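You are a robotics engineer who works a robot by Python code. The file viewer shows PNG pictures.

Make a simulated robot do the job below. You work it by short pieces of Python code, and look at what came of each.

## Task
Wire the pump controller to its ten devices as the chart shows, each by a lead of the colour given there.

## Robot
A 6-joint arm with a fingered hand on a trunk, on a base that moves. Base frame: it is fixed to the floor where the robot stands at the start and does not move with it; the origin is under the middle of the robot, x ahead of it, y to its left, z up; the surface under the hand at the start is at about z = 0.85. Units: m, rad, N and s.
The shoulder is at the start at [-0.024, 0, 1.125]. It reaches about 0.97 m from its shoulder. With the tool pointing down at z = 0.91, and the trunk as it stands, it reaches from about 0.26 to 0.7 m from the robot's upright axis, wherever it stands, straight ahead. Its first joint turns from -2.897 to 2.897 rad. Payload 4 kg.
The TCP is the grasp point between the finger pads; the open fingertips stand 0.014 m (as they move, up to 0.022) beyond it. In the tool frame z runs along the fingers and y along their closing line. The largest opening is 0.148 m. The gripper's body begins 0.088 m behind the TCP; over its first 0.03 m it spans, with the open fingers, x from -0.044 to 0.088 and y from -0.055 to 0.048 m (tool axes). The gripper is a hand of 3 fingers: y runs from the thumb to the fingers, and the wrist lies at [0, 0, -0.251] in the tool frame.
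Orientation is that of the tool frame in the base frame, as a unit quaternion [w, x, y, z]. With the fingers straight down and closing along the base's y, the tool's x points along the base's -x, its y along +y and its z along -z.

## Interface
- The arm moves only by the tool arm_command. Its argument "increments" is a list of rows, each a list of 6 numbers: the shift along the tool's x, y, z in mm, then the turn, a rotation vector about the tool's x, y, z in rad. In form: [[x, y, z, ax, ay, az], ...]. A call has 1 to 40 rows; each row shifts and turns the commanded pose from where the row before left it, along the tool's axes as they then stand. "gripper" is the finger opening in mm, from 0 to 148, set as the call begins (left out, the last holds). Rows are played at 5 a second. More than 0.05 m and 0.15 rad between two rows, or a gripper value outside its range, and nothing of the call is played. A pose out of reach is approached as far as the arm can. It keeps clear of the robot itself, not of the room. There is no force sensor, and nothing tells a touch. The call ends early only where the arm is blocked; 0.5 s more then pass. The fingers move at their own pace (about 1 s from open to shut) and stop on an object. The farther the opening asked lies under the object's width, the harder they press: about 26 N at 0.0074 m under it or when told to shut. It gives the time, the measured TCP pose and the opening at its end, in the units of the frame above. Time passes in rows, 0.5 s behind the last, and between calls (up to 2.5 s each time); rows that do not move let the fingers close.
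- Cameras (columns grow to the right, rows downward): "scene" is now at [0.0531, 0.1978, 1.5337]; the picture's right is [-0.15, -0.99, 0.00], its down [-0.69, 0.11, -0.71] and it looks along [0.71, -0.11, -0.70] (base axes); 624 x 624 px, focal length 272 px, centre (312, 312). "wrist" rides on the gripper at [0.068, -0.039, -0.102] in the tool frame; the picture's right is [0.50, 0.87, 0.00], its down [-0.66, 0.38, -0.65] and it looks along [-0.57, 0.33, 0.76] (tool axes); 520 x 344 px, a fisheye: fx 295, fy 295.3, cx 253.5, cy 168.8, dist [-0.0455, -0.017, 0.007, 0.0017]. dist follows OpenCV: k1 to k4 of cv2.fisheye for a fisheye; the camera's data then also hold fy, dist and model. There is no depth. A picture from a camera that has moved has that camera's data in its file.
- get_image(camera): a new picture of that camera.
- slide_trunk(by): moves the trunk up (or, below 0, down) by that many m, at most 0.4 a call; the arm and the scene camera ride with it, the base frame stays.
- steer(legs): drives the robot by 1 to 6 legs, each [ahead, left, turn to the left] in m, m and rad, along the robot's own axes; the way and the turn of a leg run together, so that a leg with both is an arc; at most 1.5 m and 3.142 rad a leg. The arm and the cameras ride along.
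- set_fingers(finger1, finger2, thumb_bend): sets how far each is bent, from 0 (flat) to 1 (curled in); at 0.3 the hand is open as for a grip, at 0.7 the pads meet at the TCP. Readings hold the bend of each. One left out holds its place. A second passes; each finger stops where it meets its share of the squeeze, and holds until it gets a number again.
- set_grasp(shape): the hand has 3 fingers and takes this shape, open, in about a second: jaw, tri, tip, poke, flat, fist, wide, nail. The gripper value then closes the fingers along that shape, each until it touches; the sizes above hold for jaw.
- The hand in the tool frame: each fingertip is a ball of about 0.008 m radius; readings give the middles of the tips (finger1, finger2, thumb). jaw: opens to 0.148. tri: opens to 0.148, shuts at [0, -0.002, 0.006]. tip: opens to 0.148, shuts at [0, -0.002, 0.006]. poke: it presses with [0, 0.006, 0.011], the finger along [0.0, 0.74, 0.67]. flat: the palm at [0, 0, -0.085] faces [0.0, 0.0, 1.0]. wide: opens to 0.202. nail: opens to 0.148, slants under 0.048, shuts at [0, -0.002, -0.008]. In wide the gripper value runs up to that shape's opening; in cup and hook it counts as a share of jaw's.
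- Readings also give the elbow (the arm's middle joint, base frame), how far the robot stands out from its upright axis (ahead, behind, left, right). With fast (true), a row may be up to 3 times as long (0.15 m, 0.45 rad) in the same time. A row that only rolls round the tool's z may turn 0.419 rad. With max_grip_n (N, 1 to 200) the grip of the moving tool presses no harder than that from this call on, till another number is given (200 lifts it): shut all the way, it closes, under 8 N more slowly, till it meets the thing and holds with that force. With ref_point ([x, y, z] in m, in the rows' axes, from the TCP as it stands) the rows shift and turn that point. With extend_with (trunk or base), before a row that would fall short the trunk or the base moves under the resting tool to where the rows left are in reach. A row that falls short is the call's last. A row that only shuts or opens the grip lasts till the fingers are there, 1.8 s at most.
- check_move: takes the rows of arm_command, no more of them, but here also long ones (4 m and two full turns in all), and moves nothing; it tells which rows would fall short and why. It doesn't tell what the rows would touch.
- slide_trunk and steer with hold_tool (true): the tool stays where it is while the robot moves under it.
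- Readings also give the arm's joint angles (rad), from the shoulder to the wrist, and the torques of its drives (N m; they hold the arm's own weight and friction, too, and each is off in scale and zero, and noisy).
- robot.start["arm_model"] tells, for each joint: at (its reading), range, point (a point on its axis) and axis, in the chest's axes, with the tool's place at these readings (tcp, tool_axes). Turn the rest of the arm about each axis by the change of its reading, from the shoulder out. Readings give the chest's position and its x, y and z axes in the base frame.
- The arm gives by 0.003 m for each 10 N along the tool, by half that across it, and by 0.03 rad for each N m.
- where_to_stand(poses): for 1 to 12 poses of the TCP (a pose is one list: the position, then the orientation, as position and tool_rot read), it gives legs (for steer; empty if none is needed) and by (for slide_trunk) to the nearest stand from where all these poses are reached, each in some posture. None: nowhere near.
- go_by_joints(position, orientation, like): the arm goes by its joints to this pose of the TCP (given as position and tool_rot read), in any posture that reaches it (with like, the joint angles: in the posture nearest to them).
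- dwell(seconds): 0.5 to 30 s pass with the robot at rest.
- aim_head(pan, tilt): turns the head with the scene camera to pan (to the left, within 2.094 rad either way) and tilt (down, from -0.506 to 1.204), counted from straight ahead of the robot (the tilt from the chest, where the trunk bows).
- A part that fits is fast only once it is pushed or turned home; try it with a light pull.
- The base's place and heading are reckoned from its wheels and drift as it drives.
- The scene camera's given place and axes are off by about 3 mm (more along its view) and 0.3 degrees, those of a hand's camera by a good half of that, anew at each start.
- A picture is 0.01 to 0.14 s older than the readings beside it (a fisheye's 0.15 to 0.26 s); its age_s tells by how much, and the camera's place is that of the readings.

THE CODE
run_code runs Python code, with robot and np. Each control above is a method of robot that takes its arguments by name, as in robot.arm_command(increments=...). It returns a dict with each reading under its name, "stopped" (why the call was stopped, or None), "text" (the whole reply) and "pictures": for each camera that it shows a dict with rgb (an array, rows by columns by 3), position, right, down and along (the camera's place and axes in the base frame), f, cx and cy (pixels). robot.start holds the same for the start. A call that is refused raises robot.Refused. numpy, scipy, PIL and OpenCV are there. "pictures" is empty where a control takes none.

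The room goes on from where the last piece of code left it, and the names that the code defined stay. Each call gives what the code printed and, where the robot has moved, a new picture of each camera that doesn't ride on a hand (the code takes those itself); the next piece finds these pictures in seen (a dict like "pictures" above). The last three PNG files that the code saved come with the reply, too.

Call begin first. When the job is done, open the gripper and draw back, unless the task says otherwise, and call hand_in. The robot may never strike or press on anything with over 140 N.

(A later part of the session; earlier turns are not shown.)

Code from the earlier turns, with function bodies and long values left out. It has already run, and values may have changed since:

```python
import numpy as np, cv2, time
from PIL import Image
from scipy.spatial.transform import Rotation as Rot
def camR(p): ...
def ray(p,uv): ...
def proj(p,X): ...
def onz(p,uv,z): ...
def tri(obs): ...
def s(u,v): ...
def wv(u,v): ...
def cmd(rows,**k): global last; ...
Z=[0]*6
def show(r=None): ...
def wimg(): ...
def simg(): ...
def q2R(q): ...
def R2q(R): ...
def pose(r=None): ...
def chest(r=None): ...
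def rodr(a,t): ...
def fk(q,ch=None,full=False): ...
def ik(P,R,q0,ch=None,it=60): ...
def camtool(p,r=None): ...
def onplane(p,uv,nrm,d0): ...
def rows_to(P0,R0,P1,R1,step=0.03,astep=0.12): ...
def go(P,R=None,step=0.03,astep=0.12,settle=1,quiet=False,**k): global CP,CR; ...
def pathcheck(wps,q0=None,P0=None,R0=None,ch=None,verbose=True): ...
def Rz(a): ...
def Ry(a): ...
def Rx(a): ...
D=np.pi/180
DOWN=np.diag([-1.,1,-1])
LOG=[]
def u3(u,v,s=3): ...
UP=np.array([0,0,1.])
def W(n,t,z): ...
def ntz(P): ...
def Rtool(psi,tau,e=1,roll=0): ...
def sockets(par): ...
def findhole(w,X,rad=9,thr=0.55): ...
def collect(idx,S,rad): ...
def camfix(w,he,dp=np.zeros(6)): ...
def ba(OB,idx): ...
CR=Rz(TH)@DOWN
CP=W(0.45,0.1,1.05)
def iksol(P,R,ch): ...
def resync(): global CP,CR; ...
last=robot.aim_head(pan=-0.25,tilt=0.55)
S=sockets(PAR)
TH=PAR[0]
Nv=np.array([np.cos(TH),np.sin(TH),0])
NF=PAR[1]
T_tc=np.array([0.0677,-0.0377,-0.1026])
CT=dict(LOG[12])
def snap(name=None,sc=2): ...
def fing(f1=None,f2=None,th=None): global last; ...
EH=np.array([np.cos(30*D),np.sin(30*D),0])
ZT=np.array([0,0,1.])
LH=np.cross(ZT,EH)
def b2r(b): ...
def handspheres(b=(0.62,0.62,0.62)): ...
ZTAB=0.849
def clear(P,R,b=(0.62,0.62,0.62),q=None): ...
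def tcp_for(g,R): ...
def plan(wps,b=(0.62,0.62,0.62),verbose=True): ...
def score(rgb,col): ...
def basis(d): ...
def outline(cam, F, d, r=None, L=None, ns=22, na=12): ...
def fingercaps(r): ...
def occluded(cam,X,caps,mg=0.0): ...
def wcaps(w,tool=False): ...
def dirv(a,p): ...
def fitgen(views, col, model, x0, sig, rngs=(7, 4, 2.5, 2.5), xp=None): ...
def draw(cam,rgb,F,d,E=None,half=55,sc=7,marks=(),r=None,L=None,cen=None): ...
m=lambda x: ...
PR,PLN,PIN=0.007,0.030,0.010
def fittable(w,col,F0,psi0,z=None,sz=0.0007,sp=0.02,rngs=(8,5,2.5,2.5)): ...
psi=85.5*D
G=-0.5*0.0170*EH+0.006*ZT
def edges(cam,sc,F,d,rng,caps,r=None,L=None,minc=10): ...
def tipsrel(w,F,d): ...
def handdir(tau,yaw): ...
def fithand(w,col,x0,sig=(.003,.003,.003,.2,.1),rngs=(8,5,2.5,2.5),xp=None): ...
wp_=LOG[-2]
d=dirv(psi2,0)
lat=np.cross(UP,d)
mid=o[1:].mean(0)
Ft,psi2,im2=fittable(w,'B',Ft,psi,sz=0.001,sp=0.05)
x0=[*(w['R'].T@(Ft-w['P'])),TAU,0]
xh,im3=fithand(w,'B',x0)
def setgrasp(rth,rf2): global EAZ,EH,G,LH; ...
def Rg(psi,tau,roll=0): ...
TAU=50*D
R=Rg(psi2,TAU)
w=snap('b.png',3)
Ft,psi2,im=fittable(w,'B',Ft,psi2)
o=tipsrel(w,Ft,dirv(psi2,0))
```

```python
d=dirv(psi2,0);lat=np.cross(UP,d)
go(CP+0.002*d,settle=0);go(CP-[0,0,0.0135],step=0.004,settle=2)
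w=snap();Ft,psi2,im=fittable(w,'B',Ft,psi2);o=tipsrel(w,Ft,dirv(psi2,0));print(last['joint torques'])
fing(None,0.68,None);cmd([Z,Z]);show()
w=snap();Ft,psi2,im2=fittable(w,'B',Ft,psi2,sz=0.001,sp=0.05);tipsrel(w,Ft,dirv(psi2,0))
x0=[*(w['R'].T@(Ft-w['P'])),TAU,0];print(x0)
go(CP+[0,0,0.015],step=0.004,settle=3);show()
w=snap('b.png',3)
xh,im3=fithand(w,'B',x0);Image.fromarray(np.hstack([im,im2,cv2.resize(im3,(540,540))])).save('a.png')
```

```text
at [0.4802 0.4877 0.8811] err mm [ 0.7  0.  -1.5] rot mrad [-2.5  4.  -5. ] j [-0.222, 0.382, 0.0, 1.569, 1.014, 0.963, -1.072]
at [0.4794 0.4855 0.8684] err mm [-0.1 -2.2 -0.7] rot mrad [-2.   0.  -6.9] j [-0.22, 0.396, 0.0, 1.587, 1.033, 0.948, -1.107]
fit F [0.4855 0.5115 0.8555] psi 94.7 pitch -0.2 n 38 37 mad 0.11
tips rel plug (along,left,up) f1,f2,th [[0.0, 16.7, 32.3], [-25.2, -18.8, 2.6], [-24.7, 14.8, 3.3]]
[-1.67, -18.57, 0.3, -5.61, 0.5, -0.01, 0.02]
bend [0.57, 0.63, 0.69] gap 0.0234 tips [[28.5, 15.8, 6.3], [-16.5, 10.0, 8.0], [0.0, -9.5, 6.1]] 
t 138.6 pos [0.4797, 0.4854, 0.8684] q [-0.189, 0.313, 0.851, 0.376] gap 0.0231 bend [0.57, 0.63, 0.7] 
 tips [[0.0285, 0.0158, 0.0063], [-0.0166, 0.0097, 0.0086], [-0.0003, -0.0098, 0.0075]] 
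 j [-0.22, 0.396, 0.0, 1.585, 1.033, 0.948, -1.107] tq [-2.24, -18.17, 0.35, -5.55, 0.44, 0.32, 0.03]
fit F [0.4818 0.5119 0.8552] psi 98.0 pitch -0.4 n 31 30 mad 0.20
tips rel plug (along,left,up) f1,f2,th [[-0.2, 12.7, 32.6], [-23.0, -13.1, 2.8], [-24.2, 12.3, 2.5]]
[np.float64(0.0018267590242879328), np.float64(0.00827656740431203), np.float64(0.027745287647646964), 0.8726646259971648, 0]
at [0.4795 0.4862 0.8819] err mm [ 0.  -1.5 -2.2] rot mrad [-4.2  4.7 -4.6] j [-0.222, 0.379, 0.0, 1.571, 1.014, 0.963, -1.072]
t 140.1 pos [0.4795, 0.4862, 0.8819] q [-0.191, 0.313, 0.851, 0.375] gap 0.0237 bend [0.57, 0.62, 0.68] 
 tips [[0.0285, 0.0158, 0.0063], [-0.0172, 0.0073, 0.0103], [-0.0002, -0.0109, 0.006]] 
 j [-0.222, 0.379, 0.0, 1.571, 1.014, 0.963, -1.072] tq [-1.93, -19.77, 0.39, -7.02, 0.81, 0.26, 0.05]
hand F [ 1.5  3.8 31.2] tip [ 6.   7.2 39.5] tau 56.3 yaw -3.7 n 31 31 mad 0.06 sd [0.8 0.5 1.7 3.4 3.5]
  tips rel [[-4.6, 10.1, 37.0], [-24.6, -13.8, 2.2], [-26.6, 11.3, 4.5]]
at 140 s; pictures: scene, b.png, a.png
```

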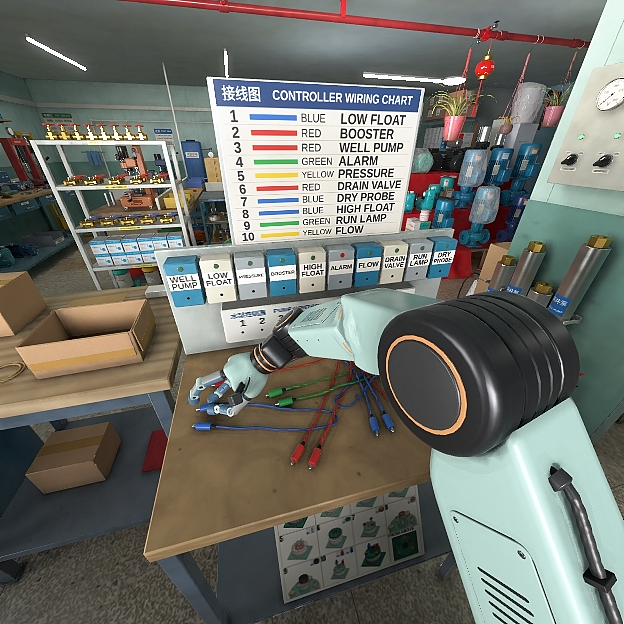

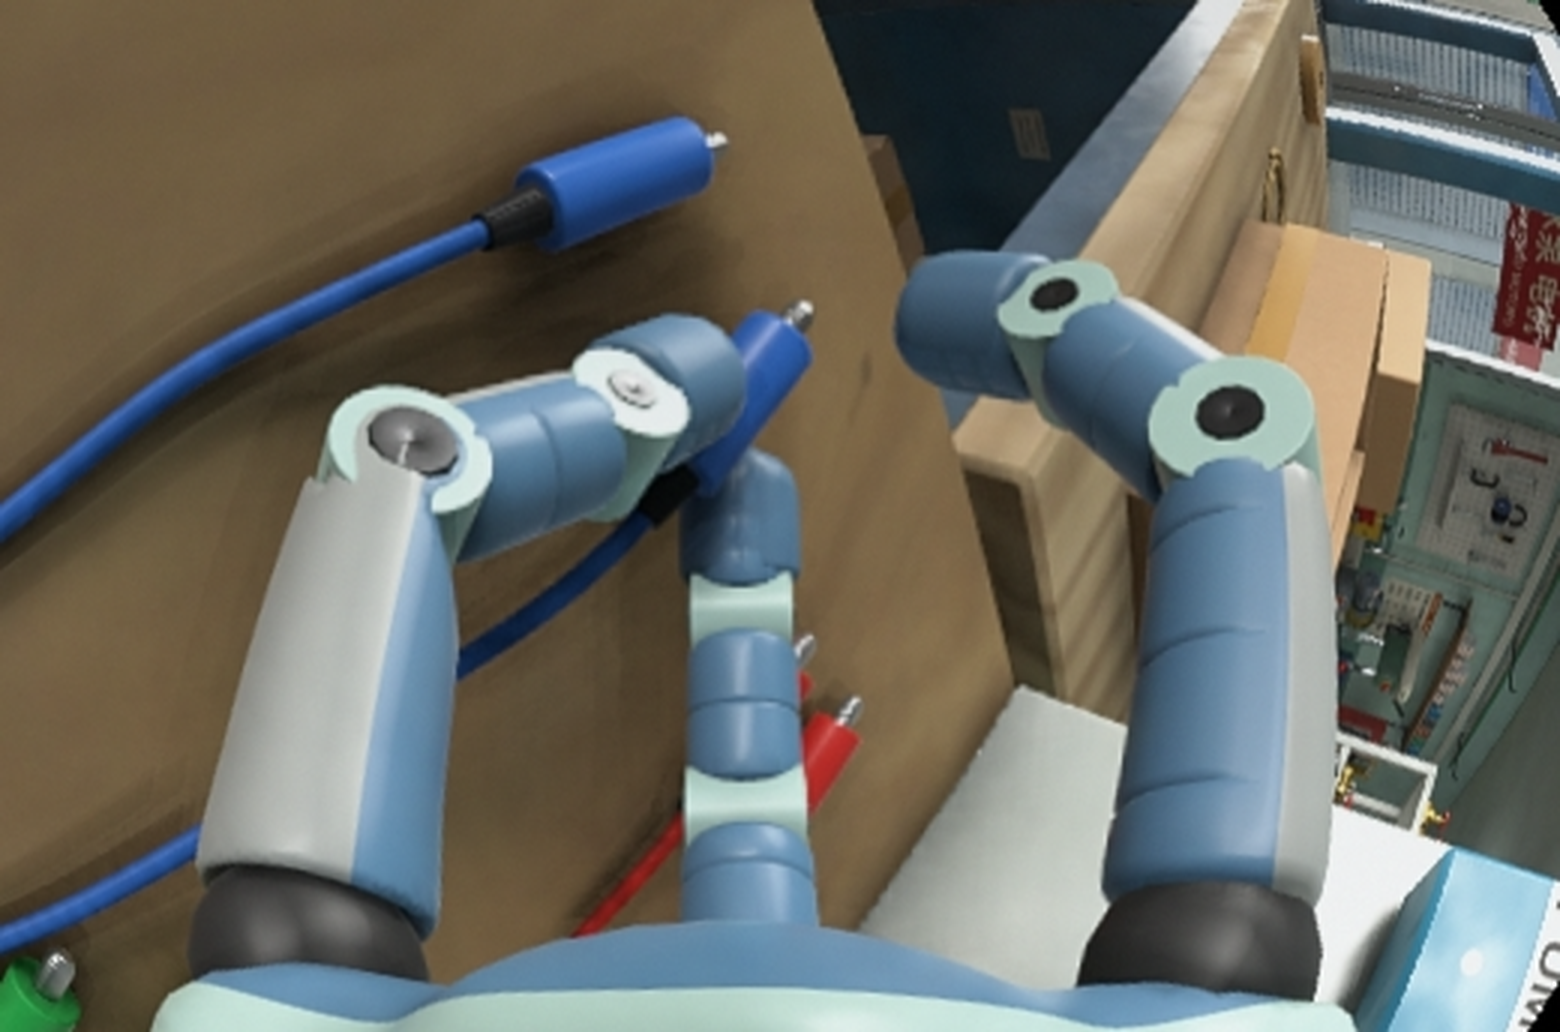

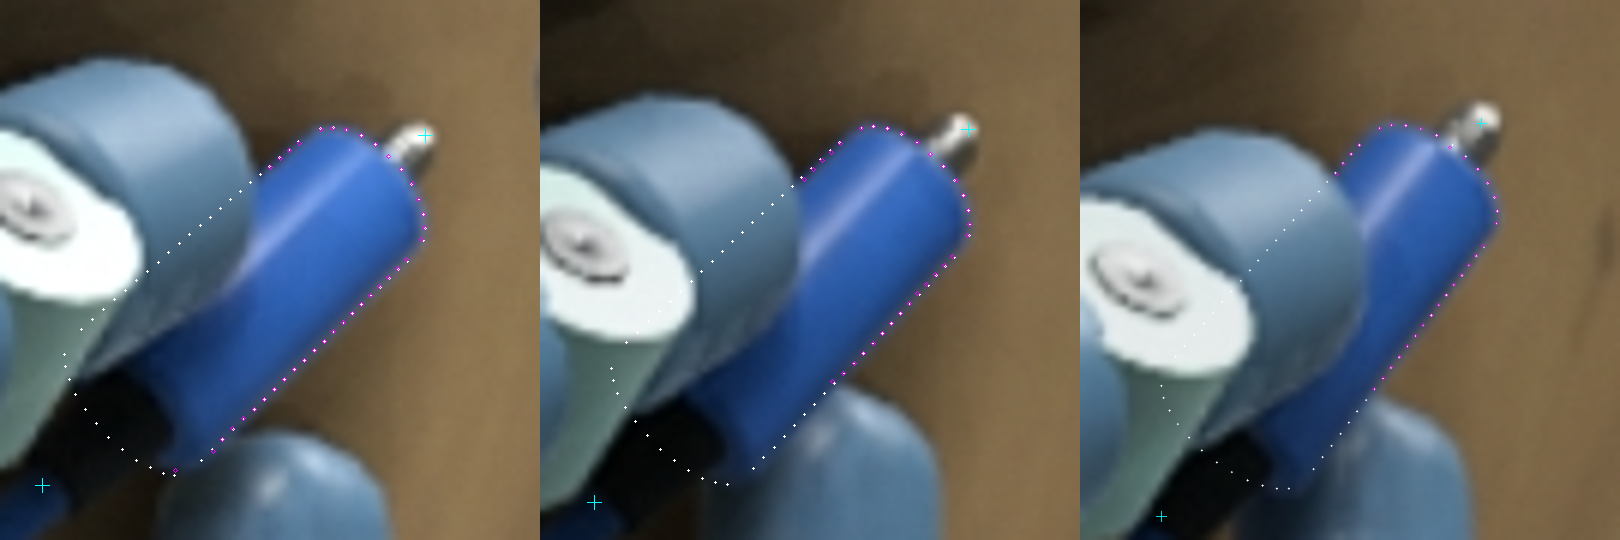

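```python
def plugframe(xh):
    d=handdir(xh[3],xh[4]);l=-(LH-(LH@d)*d);l/=np.linalg.norm(l);return np.array([d,l,np.cross(d,l)]).T
def toolfor(xh,tip,psi=None,roll=0,pitch=0):
    psi=TH if psi is None else psi
    Wd=Rz(psi)@Ry(-pitch)@Rx(roll);R=Wd@plugframe(xh).T
    return np.asarray(tip)-R@(xh[:3]+PIN*handdir(xh[3],xh[4])),R
wps=[(CP+[0,0,0.05],CR),toolfor(xh,W(0.64,0.36,0.945),TH+40*D),toolfor(xh,S[0]-0.04*Nv)]
if plan(wps,(0.57,0.62,0.69)):
    for wp in wps: go(*wp,step=0.015,astep=0.08,settle=0)
    cmd([Z]*3);show()
    w=snap('b.png',3);xh,im=fithand(w,'B',xh);Image.fromarray(im).save('a.png')
```

```text
wp [0.4795 0.4877 0.9341] q [-0.23  0.32  0.    1.51  0.95  1.03 -0.95] err 0.0000 jump 0.06
wp [0.5291 0.4528 0.9592] q [-0.35  0.08  0.    1.89  1.56  0.2  -0.97] err 0.0000 jump 0.15
wp [0.5853 0.4303 0.9481] q [-0.6   0.1   0.    2.2   2.86  0.59 -3.  ] err 0.4024 jump 1.74
plan ok False table (np.float64(46.3), 'dip') panel (np.float64(95.9), 'tip') min|j6| 0.07 jump 1.74 qend [-0.6   0.1   0.    2.2   2.86  0.59 -3.  ]
at 140 s; pictures: none, as the robot has not moved
```

```python
def ikb(P,R,qref=None,ch=None):
    ch=ch or chest();Pw=P-0.251*R[:,2];v=ch[1].T@(Pw-ch[0]);az=np.arctan2(v[1],v[0]);sols=[]
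    for j5 in(0,-1,1):
        q=np.array([-az,0.3,0,1.4,j5,0.8,0.]);r=fk(q,ch)[1];m=r.T@R;a=np.arctan2(m[1,0]-m[0,1],m[0,0]+m[1,1]);q[6]=np.clip(a,-2.9,2.9)
        q,e=ik(P,R,q,ch,it=40)
        sols.append((e+(0.05 if q[5]<0 else 0),q))
        if sols[-1][0]<1e-4: break
    e,q=min(sols,key=lambda z:z[0]);return q,e
for k in(0,2,4,6,9,10,14,19):
    o=[]
    for roll in(-40,-20,0,20,40):
        q,e=ikb(*toolfor(xh,S[k]+0.005*Nv,roll=roll*D));q2,e2=ikb(*toolfor(xh,S[k]-0.03*Nv,roll=roll*D));o.append('%d: j5 %.2f j6 %.2f/%.2f j7 %.2f e%.3f'%(roll,q[4],q[5],q2[5],q[6],e))
    print(k,' | '.join(o))
```

```text
0 -40: j5 -1.55 j6 1.03/1.07 j7 2.01 e0.000 | -20: j5 -1.45 j6 0.80/0.83 j7 2.20 e0.000 | 0: j5 -1.40 j6 0.53/0.56 j7 2.42 e0.000 | 20: j5 -1.56 j6 0.24/0.28 j7 2.84 e0.000 | 40: j5 2.86 j6 0.16/-0.21 j7 -1.44 e0.027
2 -40: j5 -1.67 j6 0.89/0.92 j7 2.12 e0.000 | -20: j5 -1.56 j6 0.63/0.66 j7 2.27 e0.000 | 0: j5 -1.51 j6 0.35/0.37 j7 2.47 e0.000 | 20: j5 0.92 j6 -0.06/-0.10 j7 0.29 e0.050 | 40: j5 2.18 j6 0.29/0.32 j7 -0.72 e0.000
4 -40: j5 -1.83 j6 0.73/0.76 j7 2.22 e0.000 | -20: j5 -1.72 j6 0.44/0.47 j7 2.36 e0.000 | 0: j5 -1.66 j6 0.14/0.16 j7 2.55 e0.000 | 20: j5 1.79 j6 0.17/0.19 j7 -0.66 e0.000 | 40: j5 1.86 j6 0.48/0.50 j7 -0.48 e0.000
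6 -40: j5 -2.05 j6 0.55/0.58 j7 2.36 e0.000 | -20: j5 -1.99 j6 0.25/0.27 j7 2.55 e0.000 | 0: j5 1.77 j6 0.08/0.10 j7 -0.96 e0.000 | 20: j5 1.58 j6 0.38/0.40 j7 -0.53 e0.000 | 40: j5 1.67 j6 0.66/0.69 j7 -0.37 e0.000
9 -40: j5 -2.62 j6 0.33/0.37 j7 2.82 e0.000 | -20: j5 2.33 j6 0.12/0.18 j7 -1.89 e0.000 | 0: j5 1.43 j6 0.37/0.40 j7 -0.74 e0.000 | 20: j5 1.41 j6 0.65/0.68 j7 -0.44 e0.000 | 40: j5 1.48 j6 0.91/0.94 j7 -0.23 e0.000
10 -40: j5 -1.33 j6 1.26/1.28 j7 1.54 e0.000 | -20: j5 -1.17 j6 1.09/1.10 j7 1.76 e0.000 | 0: j5 -1.02 j6 0.86/0.87 j7 1.98 e0.000 | 20: j5 -0.91 j6 0.58/0.58 j7 2.19 e0.000 | 40: j5 -0.84 j6 0.27/0.27 j7 2.42 e0.000
14 -40: j5 -1.49 j6 0.74/0.76 j7 1.78 e0.000 | -20: j5 -1.15 j6 0.53/0.53 j7 1.73 e0.000 | 0: j5 -0.55 j6 0.34/0.31 j7 1.42 e0.000 | 20: j5 0.50 j6 0.30/0.27 j7 0.66 e0.000 | 40: j5 1.26 j6 0.46/0.46 j7 0.18 e0.000
19 -40: j5 1.12 j6 0.08/0.11 j7 -0.98 e0.000 | -20: j5 0.87 j6 0.40/0.40 j7 -0.45 e0.000 | 0: j5 0.96 j6 0.71/0.71 j7 -0.23 e0.000 | 20: j5 1.08 j6 0.97/0.98 j7 -0.01 e0.000 | 40: j5 1.23 j6 1.18/1.19 j7 0.21 e0.000
at 140 s; pictures: none, as the robot has not moved
```

```python
def jpath(wps,q0=None,P0=None,R0=None,step=0.015,astep=0.08):
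    q=np.array(last['joint angles'] if q0 is None else q0,float);P0=CP if P0 is None else P0;R0=CR if R0 is None else R0
    q,e=ik(P0,R0,q);out=[];qs=[];ok=True
    for P,R in wps:
        q2,e=ikb(np.array(P,float),R)
        if e>5e-4: ok=False;print('unreachable',P,round(e,4),np.round(q2,2))
        ss=np.linspace(0,1,21);fr=[fk(q+(q2-q)*s_) for s_ in ss]
        n=max(max(np.linalg.norm(b[0]-a[0])/step,np.linalg.norm(Rot.from_matrix(a[1].T@b[1]).as_rotvec())/astep) for a,b in zip(fr,fr[1:]))*20
        n=int(np.ceil(max(n,np.abs(q2-q).max()/0.12,1)))
        for i in range(1,n+1): qs.append(q+(q2-q)*i/n);out.append(fk(qs[-1]))
        out[-1]=(np.array(P,float),R);q=q2
    return ok,out,np.array(qs)
def follow(path,settle=2,**k):
    global CP,CR
    rows=[];P0,R0=CP,CR
    for P,R in path:
        rows.append(np.r_[R0.T@(P-P0)*1000,Rot.from_matrix(R0.T@R).as_rotvec()]);P0,R0=P,R
    rows+=[Z]*settle
    for i in range(0,len(rows),40):
        cmd(rows[i:i+40],**k)
        if last['stopped']: print(last['text']);resync();raise RuntimeError('stopped')
    CP,CR=P0.copy(),R0.copy();p,r=pose()
    print('at ntz',ntz(p),'err',np.round((p-CP)*1000,1),np.round(Rot.from_matrix(r@CR.T).as_rotvec()*1000,1),'j',last['joint angles'])
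def jgo(wps,mt=5,mp=5,dry=False,settle=3,step=0.015,astep=0.08,b=None):
    ok,path,qs=jpath(wps,step=step,astep=astep);b=b or last['bend']
    cs=[clear(P,R,b,q) for (P,R),q in zip(path,qs)];ct=min(c[:2] for c in cs);cp_=min(c[2:] for c in cs)
    Ps=np.array([ntz(P) for P,R in path])
    print('jgo',ok,len(path),'rows table',ct,'panel',cp_,'j6min %.2f'%qs[:,5].min(),'box',np.round(Ps.min(0),3),np.round(Ps.max(0),3),'qend',np.round(qs[-1],2))
    if dry: return ok,path,qs
    if not ok or ct[0]<mt or cp_[0]<mp: raise RuntimeError('plan rejected')
    follow(path,settle)
ROLL=-10*D
jgo([(CP+[0,0,0.05],CR),toolfor(xh,W(0.64,0.36,0.945),TH+40*D),toolfor(xh,S[0]-0.04*Nv,roll=ROLL)]);show()
w=snap('b.png',3);xh,im=fithand(w,'B',xh);Image.fromarray(im).save('a.png')
```

```text
jgo True 49 rows table (np.float64(10.6), 'dip') panel (np.float64(47.8), 'tip') j6min 0.20 box [0.551 0.3   0.867] [0.659 0.394 0.965] qend [-0.6   0.28  0.    1.68 -1.49  0.71  2.42]
at ntz [0.6604 0.3068 0.9465] err [ 1.3 -0.5 -0.7] [-2.1  4.5 -1.7] j [-0.599, 0.279, 0.0, 1.676, -1.48, 0.71, 2.412]
t 151.3 pos [0.5861, 0.4322, 0.9465] q [0.218, 0.774, 0.414, 0.427] gap 0.0233 bend [0.57, 0.67, 0.68] 
 tips [[0.0285, 0.0158, 0.0063], [-0.0109, -0.0007, 0.0097], [-0.0005, -0.0097, 0.0058]] 
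 j [-0.599, 0.279, 0.0, 1.676, -1.48, 0.71, 2.412] tq [-2.37, -18.74, 0.26, -7.41, -0.56, 0.18, 0.08]
hand F [ 1.5  3.8 31.2] tip [ 6.   7.2 39.5] tau 56.3 yaw -3.7 n 0 0 mad 9.00 sd [ 3.   3.   3.  11.4  5.7]
  tips rel [[-4.6, 10.1, 37.0], [-24.9, -3.6, 1.8], [-26.5, 10.2, 5.1]]
at 152 s; pictures: scene, b.png, a.png
```

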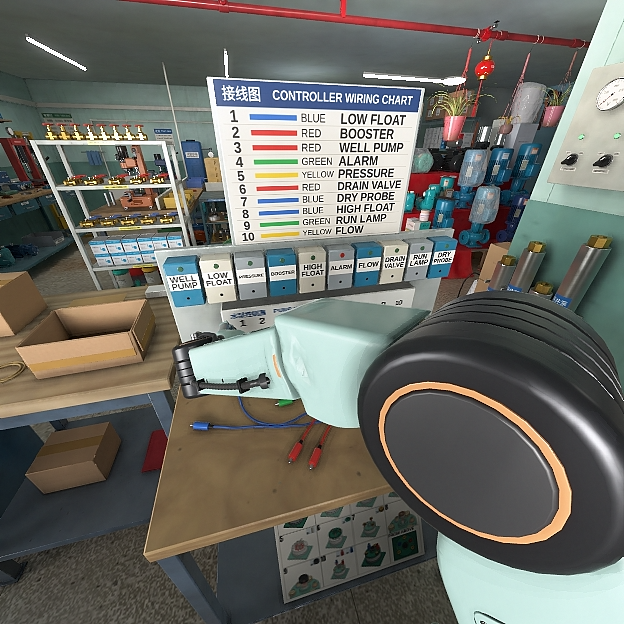

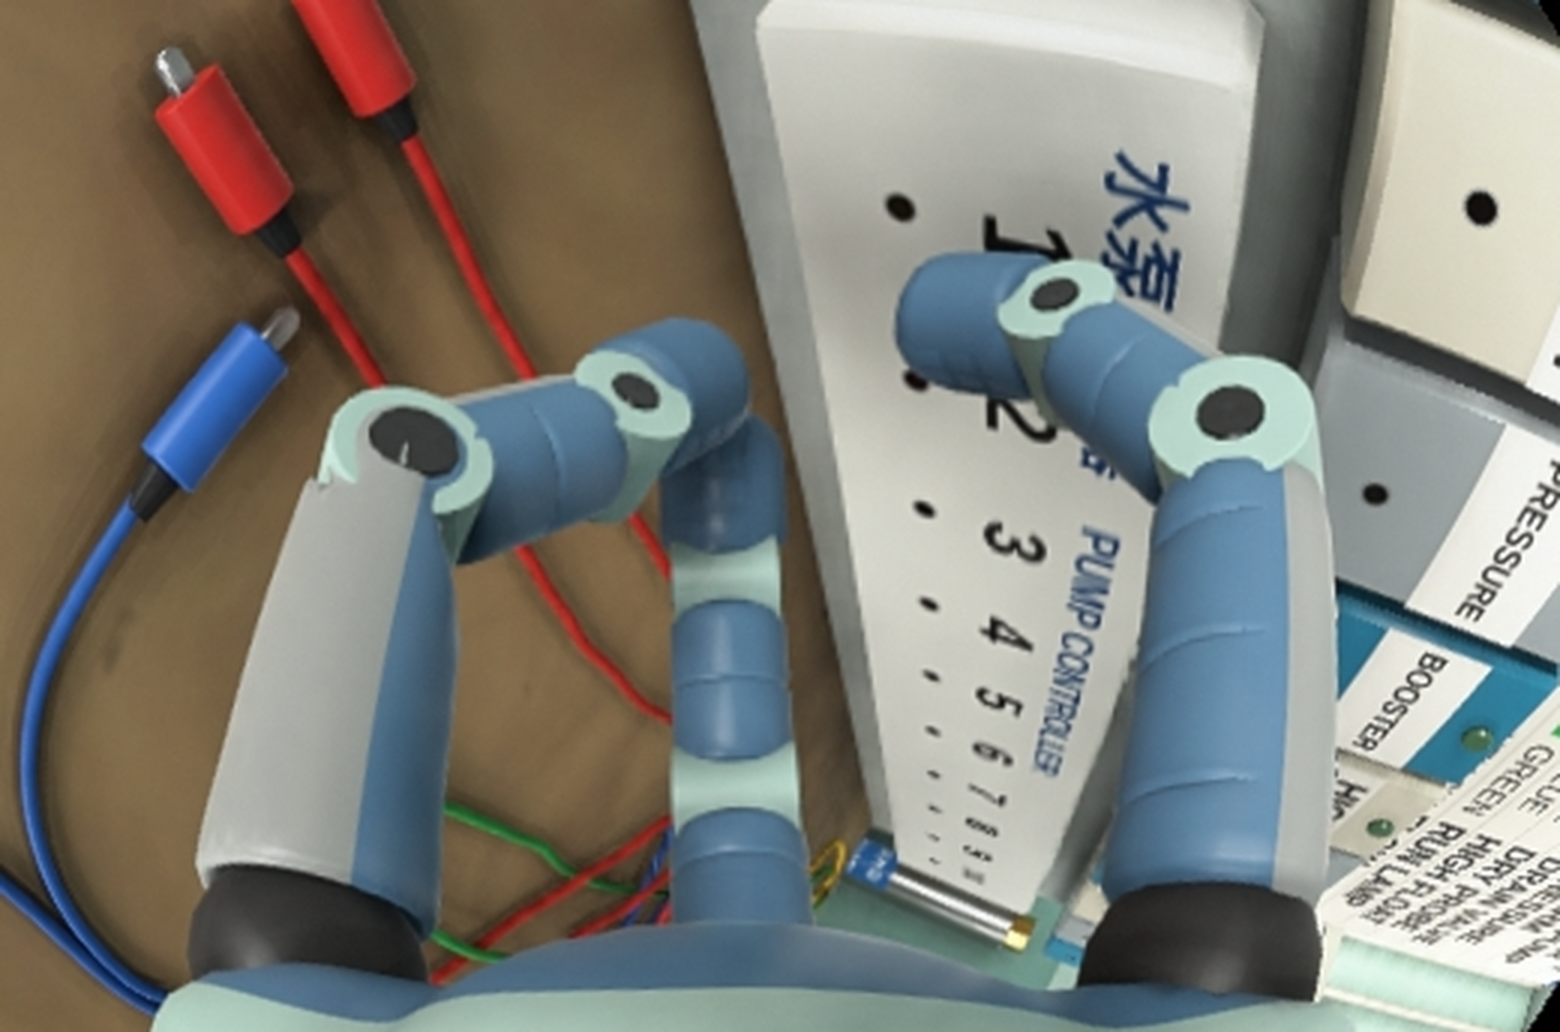

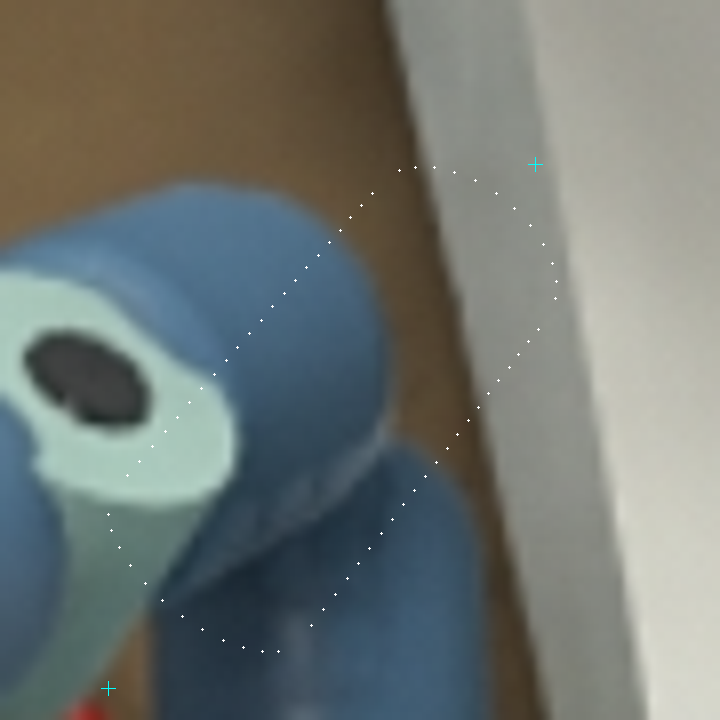

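```python
def decomp(R):
    # heading of the hand's e-z plane is not unique; use swing (tool z) and twist
    z=R[:,2];sw=np.cross(-UP,z);n=np.linalg.norm(sw);sw=sw/max(n,1e-9)*np.arctan2(n,-z[2])
    M=Rot.from_rotvec(-sw).as_matrix()@R@DOWN.T
    return sw,np.arctan2(M[1,0],M[0,0])
def cpath(wps,dip=0.0,step=0.015,astep=0.08,q0=None,P0=None,R0=None,ch=None):
    q=np.array(last['joint angles'] if q0 is None else q0,float);P0=CP if P0 is None else P0;R0=CR if R0 is None else R0
    out=[];qs=[];worst=0;jump=0;ch=ch or chest()
    for P1,R1 in wps:
        P1=np.array(P1,float);s0,a0=decomp(R0);s1,a1=decomp(R1)
        qg,e=ikb(P1,R1,ch=ch);want=-((qg[6]+qg[4]+qg[0])-(q[6]+q[4]+q[0]))
        da=(a1-a0+np.pi)%(2*np.pi)-np.pi
        if abs(da)>0.6: da+=2*np.pi*np.round((want-da)/(2*np.pi))
        big=min(1,(abs(da)+np.linalg.norm(s1-s0)+3*np.linalg.norm(P1-P0))/1.0)
        f=lambda s_:(P0+(P1-P0)*s_,Rot.from_rotvec((s0+(s1-s0)*s_)*(1-dip*big*np.sin(np.pi*s_))).as_matrix()@Rz(a0+da*s_)@DOWN)
        fr=[f(s_) for s_ in np.linspace(0,1,21)]
        n=int(np.ceil(max(1,20*max(max(np.linalg.norm(b[0]-a[0])/step,np.linalg.norm(Rot.from_matrix(a[1].T@b[1]).as_rotvec())/astep) for a,b in zip(fr,fr[1:])))))
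        for i in range(1,n+1):
            P,R=f(i/n) if i<n else (P1,R1);q2,e=ik(P,R,q,ch,it=25);worst=max(worst,e);jump=max(jump,np.abs(q2-q).max());q=q2;qs.append(q);out.append((P,R))
        P0,R0=P1,R1
    return worst,jump,out,np.array(qs)
HELD=None
def clearall(P,R,b,q):
    c=clear(P,R,b,q);t,p=c[:2],c[2:]
    zt=min((P+R@np.array(x))[2] for x in last['fingertips'])-0.009-ZTAB;t=min(t,(round(zt*1000,1),'tip'))
    if HELD is not None:
        tip=P+R@(HELD[:3]+PIN*handdir(HELD[3],HELD[4]));t=min(t,(round((tip[2]-0.007-ZTAB)*1000,1),'plug'));p=min(p,(round((NF-tip@Nv)*1000,1),'plug'))
    return t,p
def cgo(wps,mt=8,mp=8,dry=False,settle=3,step=0.015,astep=0.08,b=None):
    best=None;b=b or last['bend']
    for dip in(0,0.25,0.5,0.75):
        worst,jump,path,qs=cpath(wps,dip,step,astep)
        cs=[clearall(P,R,b,q) for (P,R),q in zip(path,qs)];ct=min(c[0] for c in cs);cp_=min(c[1] for c in cs)
        ok=worst<5e-4 and ct[0]>=mt and cp_[0]>=mp and qs[:,5].min()>0.1 and jump<0.45
        key=(not ok,max(jump,0.2))
        if best is None or key<best[0]: best=(key,dip,worst,jump,path,qs,ct,cp_,ok)
        if ok and jump<=0.2: break
    _,dip,worst,jump,path,qs,ct,cp_,ok=best
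    print('cgo',ok,len(path),'rows dip',dip,'err %.4f jump %.2f'%(worst,jump),'table',float(ct[0]),ct[1],'panel',float(cp_[0]),cp_[1],'j6 %.2f..%.2f'%(qs[:,5].min(),qs[:,5].max()),'qend',np.round(qs[-1],2))
    if dry: return ok
    if not ok: raise RuntimeError('plan rejected')
    follow(path,settle)
def seed(w,tipuv,backuv,sc=3):
    a=onz(w,u3(*tipuv,sc),ZTAB+PR);b=onz(w,u3(*backuv,sc),ZTAB+PR);d=(a-b)/np.linalg.norm(a-b);print('len',np.linalg.norm(a-b))
    return (a+b)/2+0.015*d,np.arctan2(d[1],d[0])
def hoverpose(F,psi,tau,back=0.045,sg=-0.0235):
    R=Rg(psi,tau);g=F+sg*dirv(psi,0);r=G+0.01*handdir(tau,0)-T_tc;r/=np.linalg.norm(r)
    return tcp_for(g,R)-back*(R@r),R
Ft,psi2=seed(w,(295,311),(137,512));Ft,psi2,im=fittable(w,'B',Ft,psi2);print(ntz(Ft))
setgrasp(0.013,0.0175);TAU=50*D
fing(0.58,0.6,0.67)
cgo([(CP-0.04*Nv,CR),hoverpose(Ft,psi2,TAU)])
w=snap('b.png',3);Ft,psi2,im=fittable(w,'B',Ft,psi2);Image.fromarray(im).save('a.png')
```

```text
len 0.048987189644465516
fit F [0.5574 0.447  0.8557] psi 17.8 pitch 0.1 n 62 62 mad 0.07
[0.6353 0.327  0.8557]
e az 34.86807445602992 G [-0.0076 -0.0021  0.006 ] dist 0.026509178127584417
bend [0.57, 0.6, 0.67] gap 0.0253 tips [[28.5, 15.8, 6.3], [-22.9, 13.1, 5.4], [-0.3, -12.7, 6.1]] 
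cgo True 8 rows dip 0 err 0.0000 jump 0.06 table 27.4 tip panel 61.1 tip j6 0.47..0.75 qend [-0.63  0.19  0.    1.91 -1.55  0.47  2.75]
at ntz [0.587  0.3452 0.8978] err [-0.7 -2.6  0.3] [-3.5  5.3  0.9] j [-0.621, 0.18, 0.0, 1.918, -1.552, 0.464, 2.744]
fit F [0.5589 0.4498 0.8556] psi 18.4 pitch -0.2 n 44 44 mad 0.06
at 155 s; pictures: scene, b.png, a.png
```

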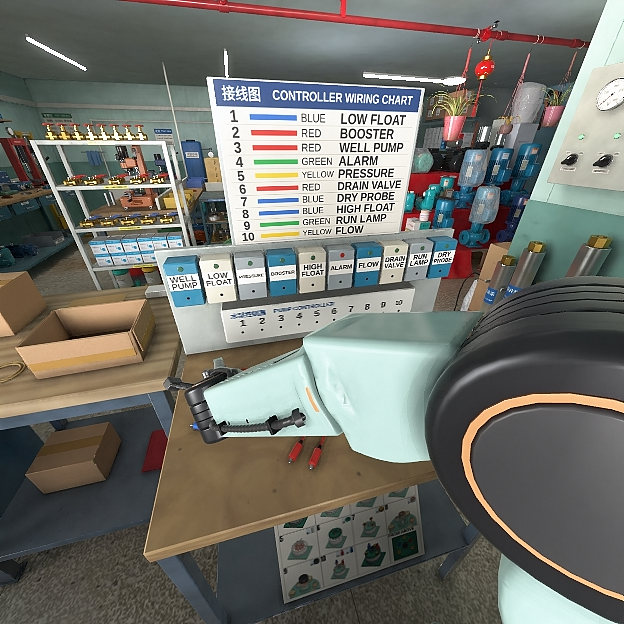

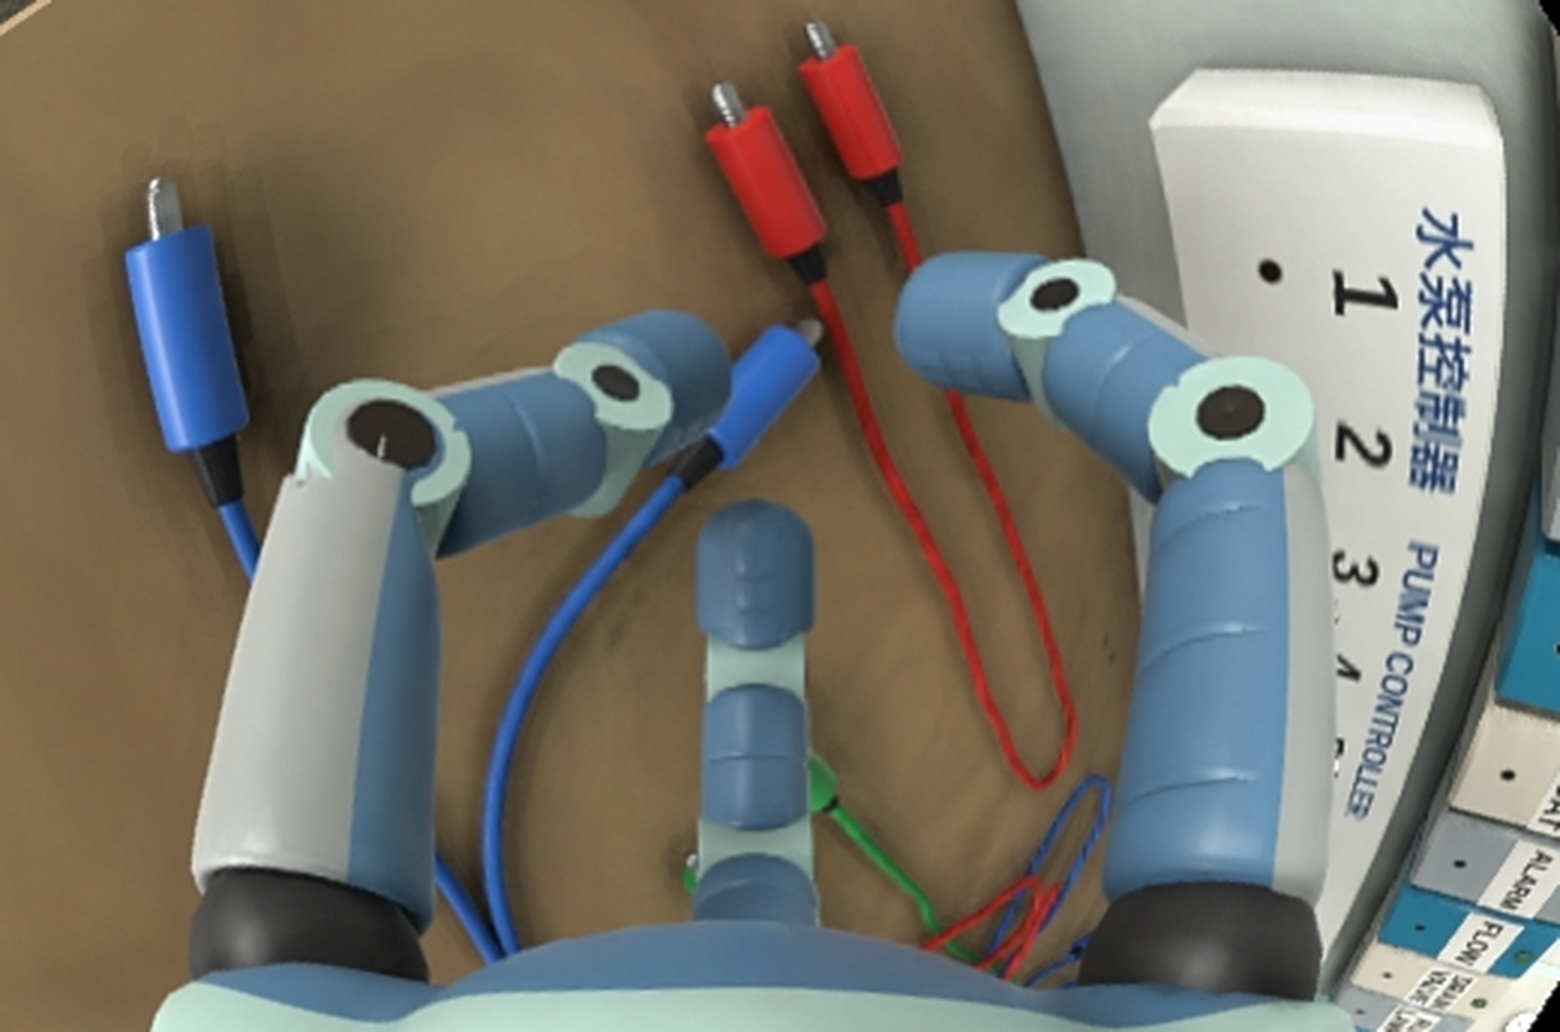

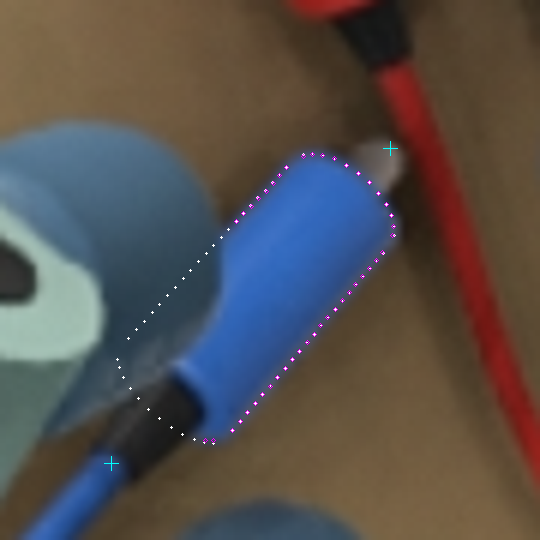

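```python
def descend(col,F,psi,tau,sg=-0.0235,thlat=0.0150):
    R=Rg(psi,tau);ims=[]
    # put thumb beside the barrel
    def want(F,psi,h):
        d=dirv(psi,0);return F+sg*d+thlat*np.cross(UP,d)+h*UP
    th=np.array(last['fingertips'][2])
    cgo([(want(F,psi,0.018)-R@th,R)],mt=3,settle=0,step=0.012)
    go(CP-[0,0,0.009],settle=2,step=0.005,quiet=True)
    w=snap();F,psi,im=fittable(w,col,F,psi);o=tipsrel(w,F,dirv(psi,0));ims.append(im)
    d=dirv(psi,0);lat=np.cross(UP,d);g=CP+CR@G
    R=Rg(psi,tau);g=g+d*(sg-o[1:,0].mean())+lat*(thlat-o[2,1])
    go(g-R@G,R,settle=0,quiet=True)
    go(CP-[0,0,o[1:,2].min()-0.0012],step=0.003,settle=2,quiet=True)
    w=snap();F,psi,im=fittable(w,col,F,psi);o=tipsrel(w,F,dirv(psi,0));ims.append(im);print(last['joint torques'])
    return F,psi,o,ims
fing(None,0.61,None)
Ft,psi2,o,ims=descend('B',Ft,psi2,TAU)
fing(None,0.68,None);cmd([Z])
w=snap();Ft,psi2,im2=fittable(w,'B',Ft,psi2,sz=0.001,sp=0.05);tipsrel(w,Ft,dirv(psi2,0))
x0=[*(w['R'].T@(Ft-w['P'])),TAU,0]
go(CP+[0,0,0.015],step=0.004,settle=2)
w=snap();xh,im3=fithand(w,'B',x0);print(last['fingertips'])
last=robot.dwell(seconds=10)
w=snap('b.png',3);xh,im4=fithand(w,'B',xh);print(last['fingertips'])
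Image.fromarray(np.hstack([cv2.resize(i,(400,400)) for i in ims+[im3,im4]])).save('a.png')
```

```text
bend [0.57, 0.61, 0.67] gap 0.0253 tips [[28.5, 15.8, 6.3], [-22.9, 12.7, 6.2], [-0.3, -12.7, 6.1]] 
cgo True 3 rows dip 0 err 0.0000 jump 0.02 table 12.5 tip panel 91.6 tip j6 0.40..0.44 qend [-0.55  0.23  0.    1.88 -1.62  0.4   2.77]
at ntz [0.6129 0.3299 0.8834] err [-0.4 -1.7  0.1] [-4.8 -1.6 -0.1] j [-0.553, 0.222, 0.0, 1.89, -1.635, 0.401, 2.784]
fit F [0.5569 0.4501 0.8556] psi 18.5 pitch -0.2 n 38 36 mad 0.07
tips rel plug (along,left,up) f1,f2,th [[3.3, 5.8, 38.7], [-24.5, -19.9, 6.2], [-22.5, 12.5, 8.2]]
fit F [0.5569 0.4485 0.8555] psi 17.8 pitch -0.2 n 41 40 mad 0.06
tips rel plug (along,left,up) f1,f2,th [[2.5, 9.9, 34.8], [-25.6, -15.8, 2.2], [-23.2, 16.3, 4.2]]
[-2.5, -15.16, 0.24, -5.08, 0.2, 0.04, 0.07]
bend [0.57, 0.67, 0.66] gap 0.0267 tips [[28.5, 15.8, 6.3], [-11.1, 7.5, 6.4], [-0.2, -14.0, 4.5]] 
fit F [0.5569 0.4547 0.8558] psi 24.4 pitch -0.8 n 30 30 mad 0.05
tips rel plug (along,left,up) f1,f2,th [[1.9, 2.9, 34.8], [-24.4, -10.8, 4.9], [-24.5, 13.5, 4.7]]
at [0.5337 0.4488 0.8829] err mm [-0.8 -0.5 -1.4] rot mrad [-6.4 -2.4 -2.8] j [-0.56, 0.225, 0.0, 1.885, -1.63, 0.407, 2.78]
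hand F [-0.8  3.8 28.1] tip [ 3.9  8.  35.9] tau 50.9 yaw 3.9 n 33 33 mad 0.07 sd [0.5 0.5 1.3 3.5 2.5]
  tips rel [[2.1, 7.1, 37.7], [-24.5, -13.5, 2.1], [-24.6, 12.9, 7.8]]
[[0.0285, 0.0158, 0.0063], [-0.0194, 0.0053, 0.0071], [0.0002, -0.0131, 0.0048]]
hand F [-0.8  3.8 28.1] tip [ 3.9  8.  35.9] tau 50.9 yaw 3.9 n 0 0 mad 9.00 sd [ 3.   3.   3.  11.4  5.7]
  tips rel [[2.1, 7.1, 37.7], [-24.2, -2.3, 7.7], [-22.7, 12.8, 7.6]]
[[0.0285, 0.0158, 0.0063], [-0.0089, -0.0009, 0.0044], [0.0009, -0.0124, 0.0064]]
at 174 s; pictures: scene, b.png, a.png
```

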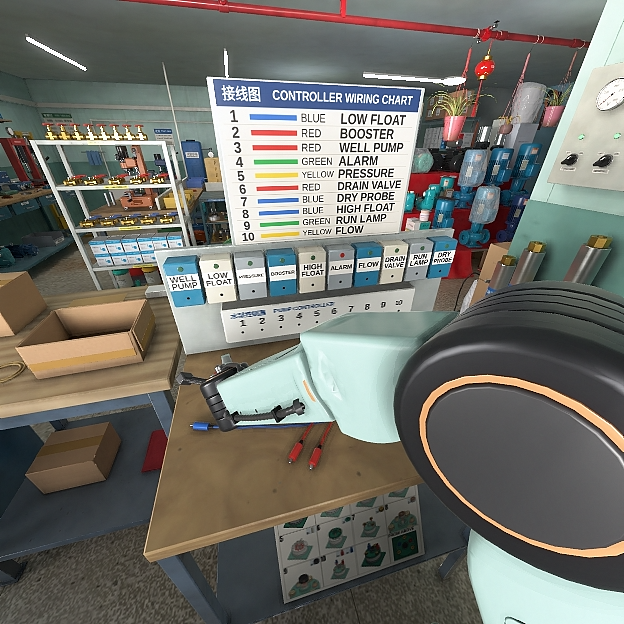

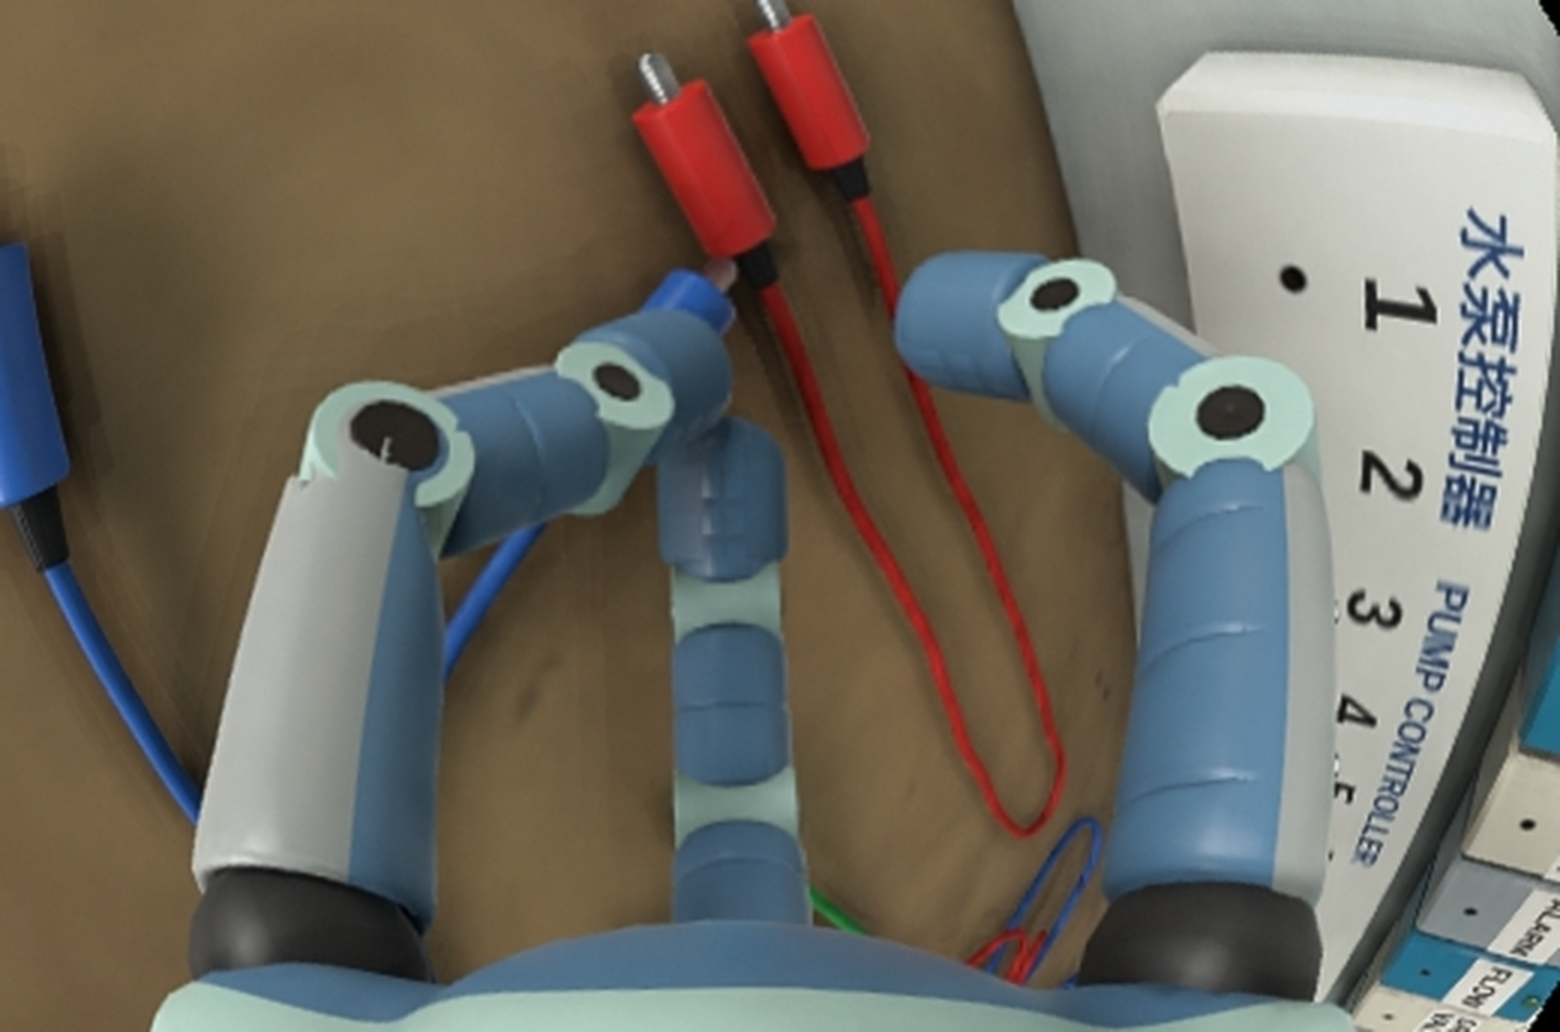

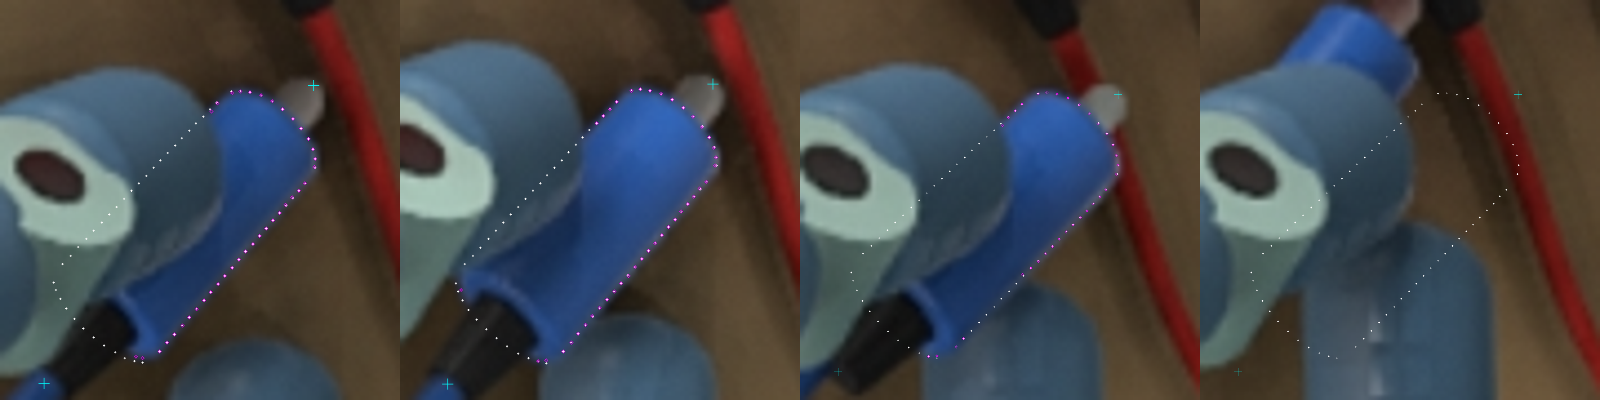

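```python
go(CP+[0,0,0.04]-0.02*Nv,settle=0)
fing(0.6,0.66,0.55)
ims=[]
for b in(0.70,0.72,0.74,0.76,0.8):
    fing(None,b,None)
    if b in(0.72,0.76): ims.append(snap()['rgb'])
fing(None,0.73,None)
for b in(0.66,0.68,0.69,0.70): fing(b,None,None)
ims.append(snap()['rgb'])
fing(0.6,0.72,0.55)
for g_ in(200,8):
    cmd([Z],max_grip_n=g_);print('max',g_,last['fingertips'])
    fing(None,None,0.72);cmd([Z,Z,Z]);print(last['fingertips'])
    fing(0.6,0.70,0.6)
    fing(None,0.73,0.72);cmd([Z,Z,Z]);print(last['fingertips'])
    fing(0.6,0.72,0.6)
Image.fromarray(np.hstack(ims)).save('a.png')
```

```text
at [0.5151 0.4442 0.9236] err mm [ 0.2 -1.2 -0.7] rot mrad [-4.1 -4.1 -1. ] j [-0.597, 0.131, 0.0, 1.901, -1.442, 0.443, 2.594]
bend [0.6, 0.66, 0.55] gap 0.0388 tips [[23.3, 13.2, 6.9], [-12.7, 8.1, 5.4], [-0.6, -34.9, 6.1]] 
bend [0.6, 0.7, 0.55] gap 0.0393 tips [[23.3, 13.2, 6.9], [-6.2, 4.3, 5.2], [0.4, -36.0, 6.6]] 
bend [0.6, 0.72, 0.55] gap 0.0392 tips [[23.3, 13.2, 6.9], [-3.8, 3.0, 2.9], [0.4, -36.0, 6.6]] 
bend [0.6, 0.74, 0.55] gap 0.0392 tips [[23.3, 13.2, 6.9], [-1.6, 0.0, 1.5], [0.4, -36.0, 6.6]] 
bend [0.6, 0.76, 0.55] gap 0.0392 tips [[23.3, 13.2, 6.9], [2.6, -0.4, -1.9], [0.4, -36.0, 6.6]] 
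bend [0.6, 0.8, 0.55] gap 0.0392 tips [[23.3, 13.2, 6.9], [7.2, -4.0, -8.6], [0.4, -36.0, 6.6]] 
bend [0.6, 0.73, 0.55] gap 0.0396 tips [[23.3, 13.2, 6.9], [-1.1, 1.4, 1.7], [0.4, -36.0, 6.6]] 
bend [0.66, 0.73, 0.55] gap 0.0304 tips [[13.1, 8.3, 6.1], [-1.1, 1.4, 1.7], [0.4, -36.0, 6.6]] 
bend [0.67, 0.73, 0.55] gap 0.0283 tips [[11.1, 5.5, 6.2], [-3.1, 0.7, 2.5], [0.4, -36.0, 6.6]] 
bend [0.68, 0.73, 0.55] gap 0.0272 tips [[10.4, 5.6, 6.9], [-3.1, 0.7, 2.5], [0.4, -36.0, 6.6]] 
bend [0.68, 0.73, 0.55] gap 0.0266 tips [[9.0, 4.6, 6.8], [-3.1, 0.7, 2.5], [0.4, -36.0, 6.6]] 
bend [0.61, 0.72, 0.55] gap 0.0385 tips [[22.8, 12.8, 5.5], [-3.8, 2.0, 3.0], [0.4, -36.0, 6.6]] 
max 200 [[0.0226, 0.0131, 0.0065], [-0.0038, 0.002, 0.003], [0.0004, -0.036, 0.0066]]
bend [0.6, 0.72, 0.69] gap 0.0158 tips [[22.6, 13.1, 6.5], [-3.9, 4.4, 3.9], [-0.3, -8.4, 4.6]] 
[[0.0226, 0.0131, 0.0065], [-0.0039, 0.0044, 0.0039], [-0.0003, -0.0084, 0.0046]]
bend [0.6, 0.7, 0.6] gap 0.0303 tips [[22.6, 13.1, 6.5], [-7.6, 3.8, 6.0], [-0.1, -25.1, 5.6]] 
bend [0.6, 0.72, 0.69] gap 0.0162 tips [[22.6, 13.1, 6.5], [-3.0, 4.6, 2.5], [0.3, -9.0, 4.6]] 
[[0.0226, 0.0131, 0.0065], [-0.003, 0.0046, 0.0025], [0.0003, -0.009, 0.0046]]
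bend [0.6, 0.72, 0.6] gap 0.0307 tips [[22.6, 13.1, 6.5], [-3.8, 2.5, 2.3], [0.0, -25.9, 6.7]] 
max 8 [[0.0226, 0.0131, 0.0065], [-0.0038, 0.0025, 0.0023], [0.0, -0.0259, 0.0067]]
bend [0.6, 0.72, 0.68] gap 0.0194 tips [[22.6, 13.1, 6.5], [-3.8, 2.5, 2.3], [-0.1, -12.1, 5.9]] 
[[0.0226, 0.0131, 0.0065], [-0.0046, 0.0042, 0.0046], [0.0, -0.0077, 0.0054]]
bend [0.6, 0.7, 0.61] gap 0.0278 tips [[22.6, 13.1, 6.5], [-6.8, 4.5, 5.9], [-0.1, -22.8, 5.2]] 
bend [0.6, 0.73, 0.69] gap 0.0176 tips [[22.6, 13.1, 6.5], [-2.0, 2.6, 2.0], [-0.2, -10.2, 5.5]] 
[[0.0226, 0.0131, 0.0065], [-0.002, 0.0033, 0.0017], [-0.0001, -0.0078, 0.0068]]
bend [0.6, 0.72, 0.61] gap 0.0273 tips [[22.6, 13.1, 6.5], [-4.2, 2.4, 2.8], [-0.5, -22.9, 5.3]]
at 198 s; pictures: scene, a.png
```

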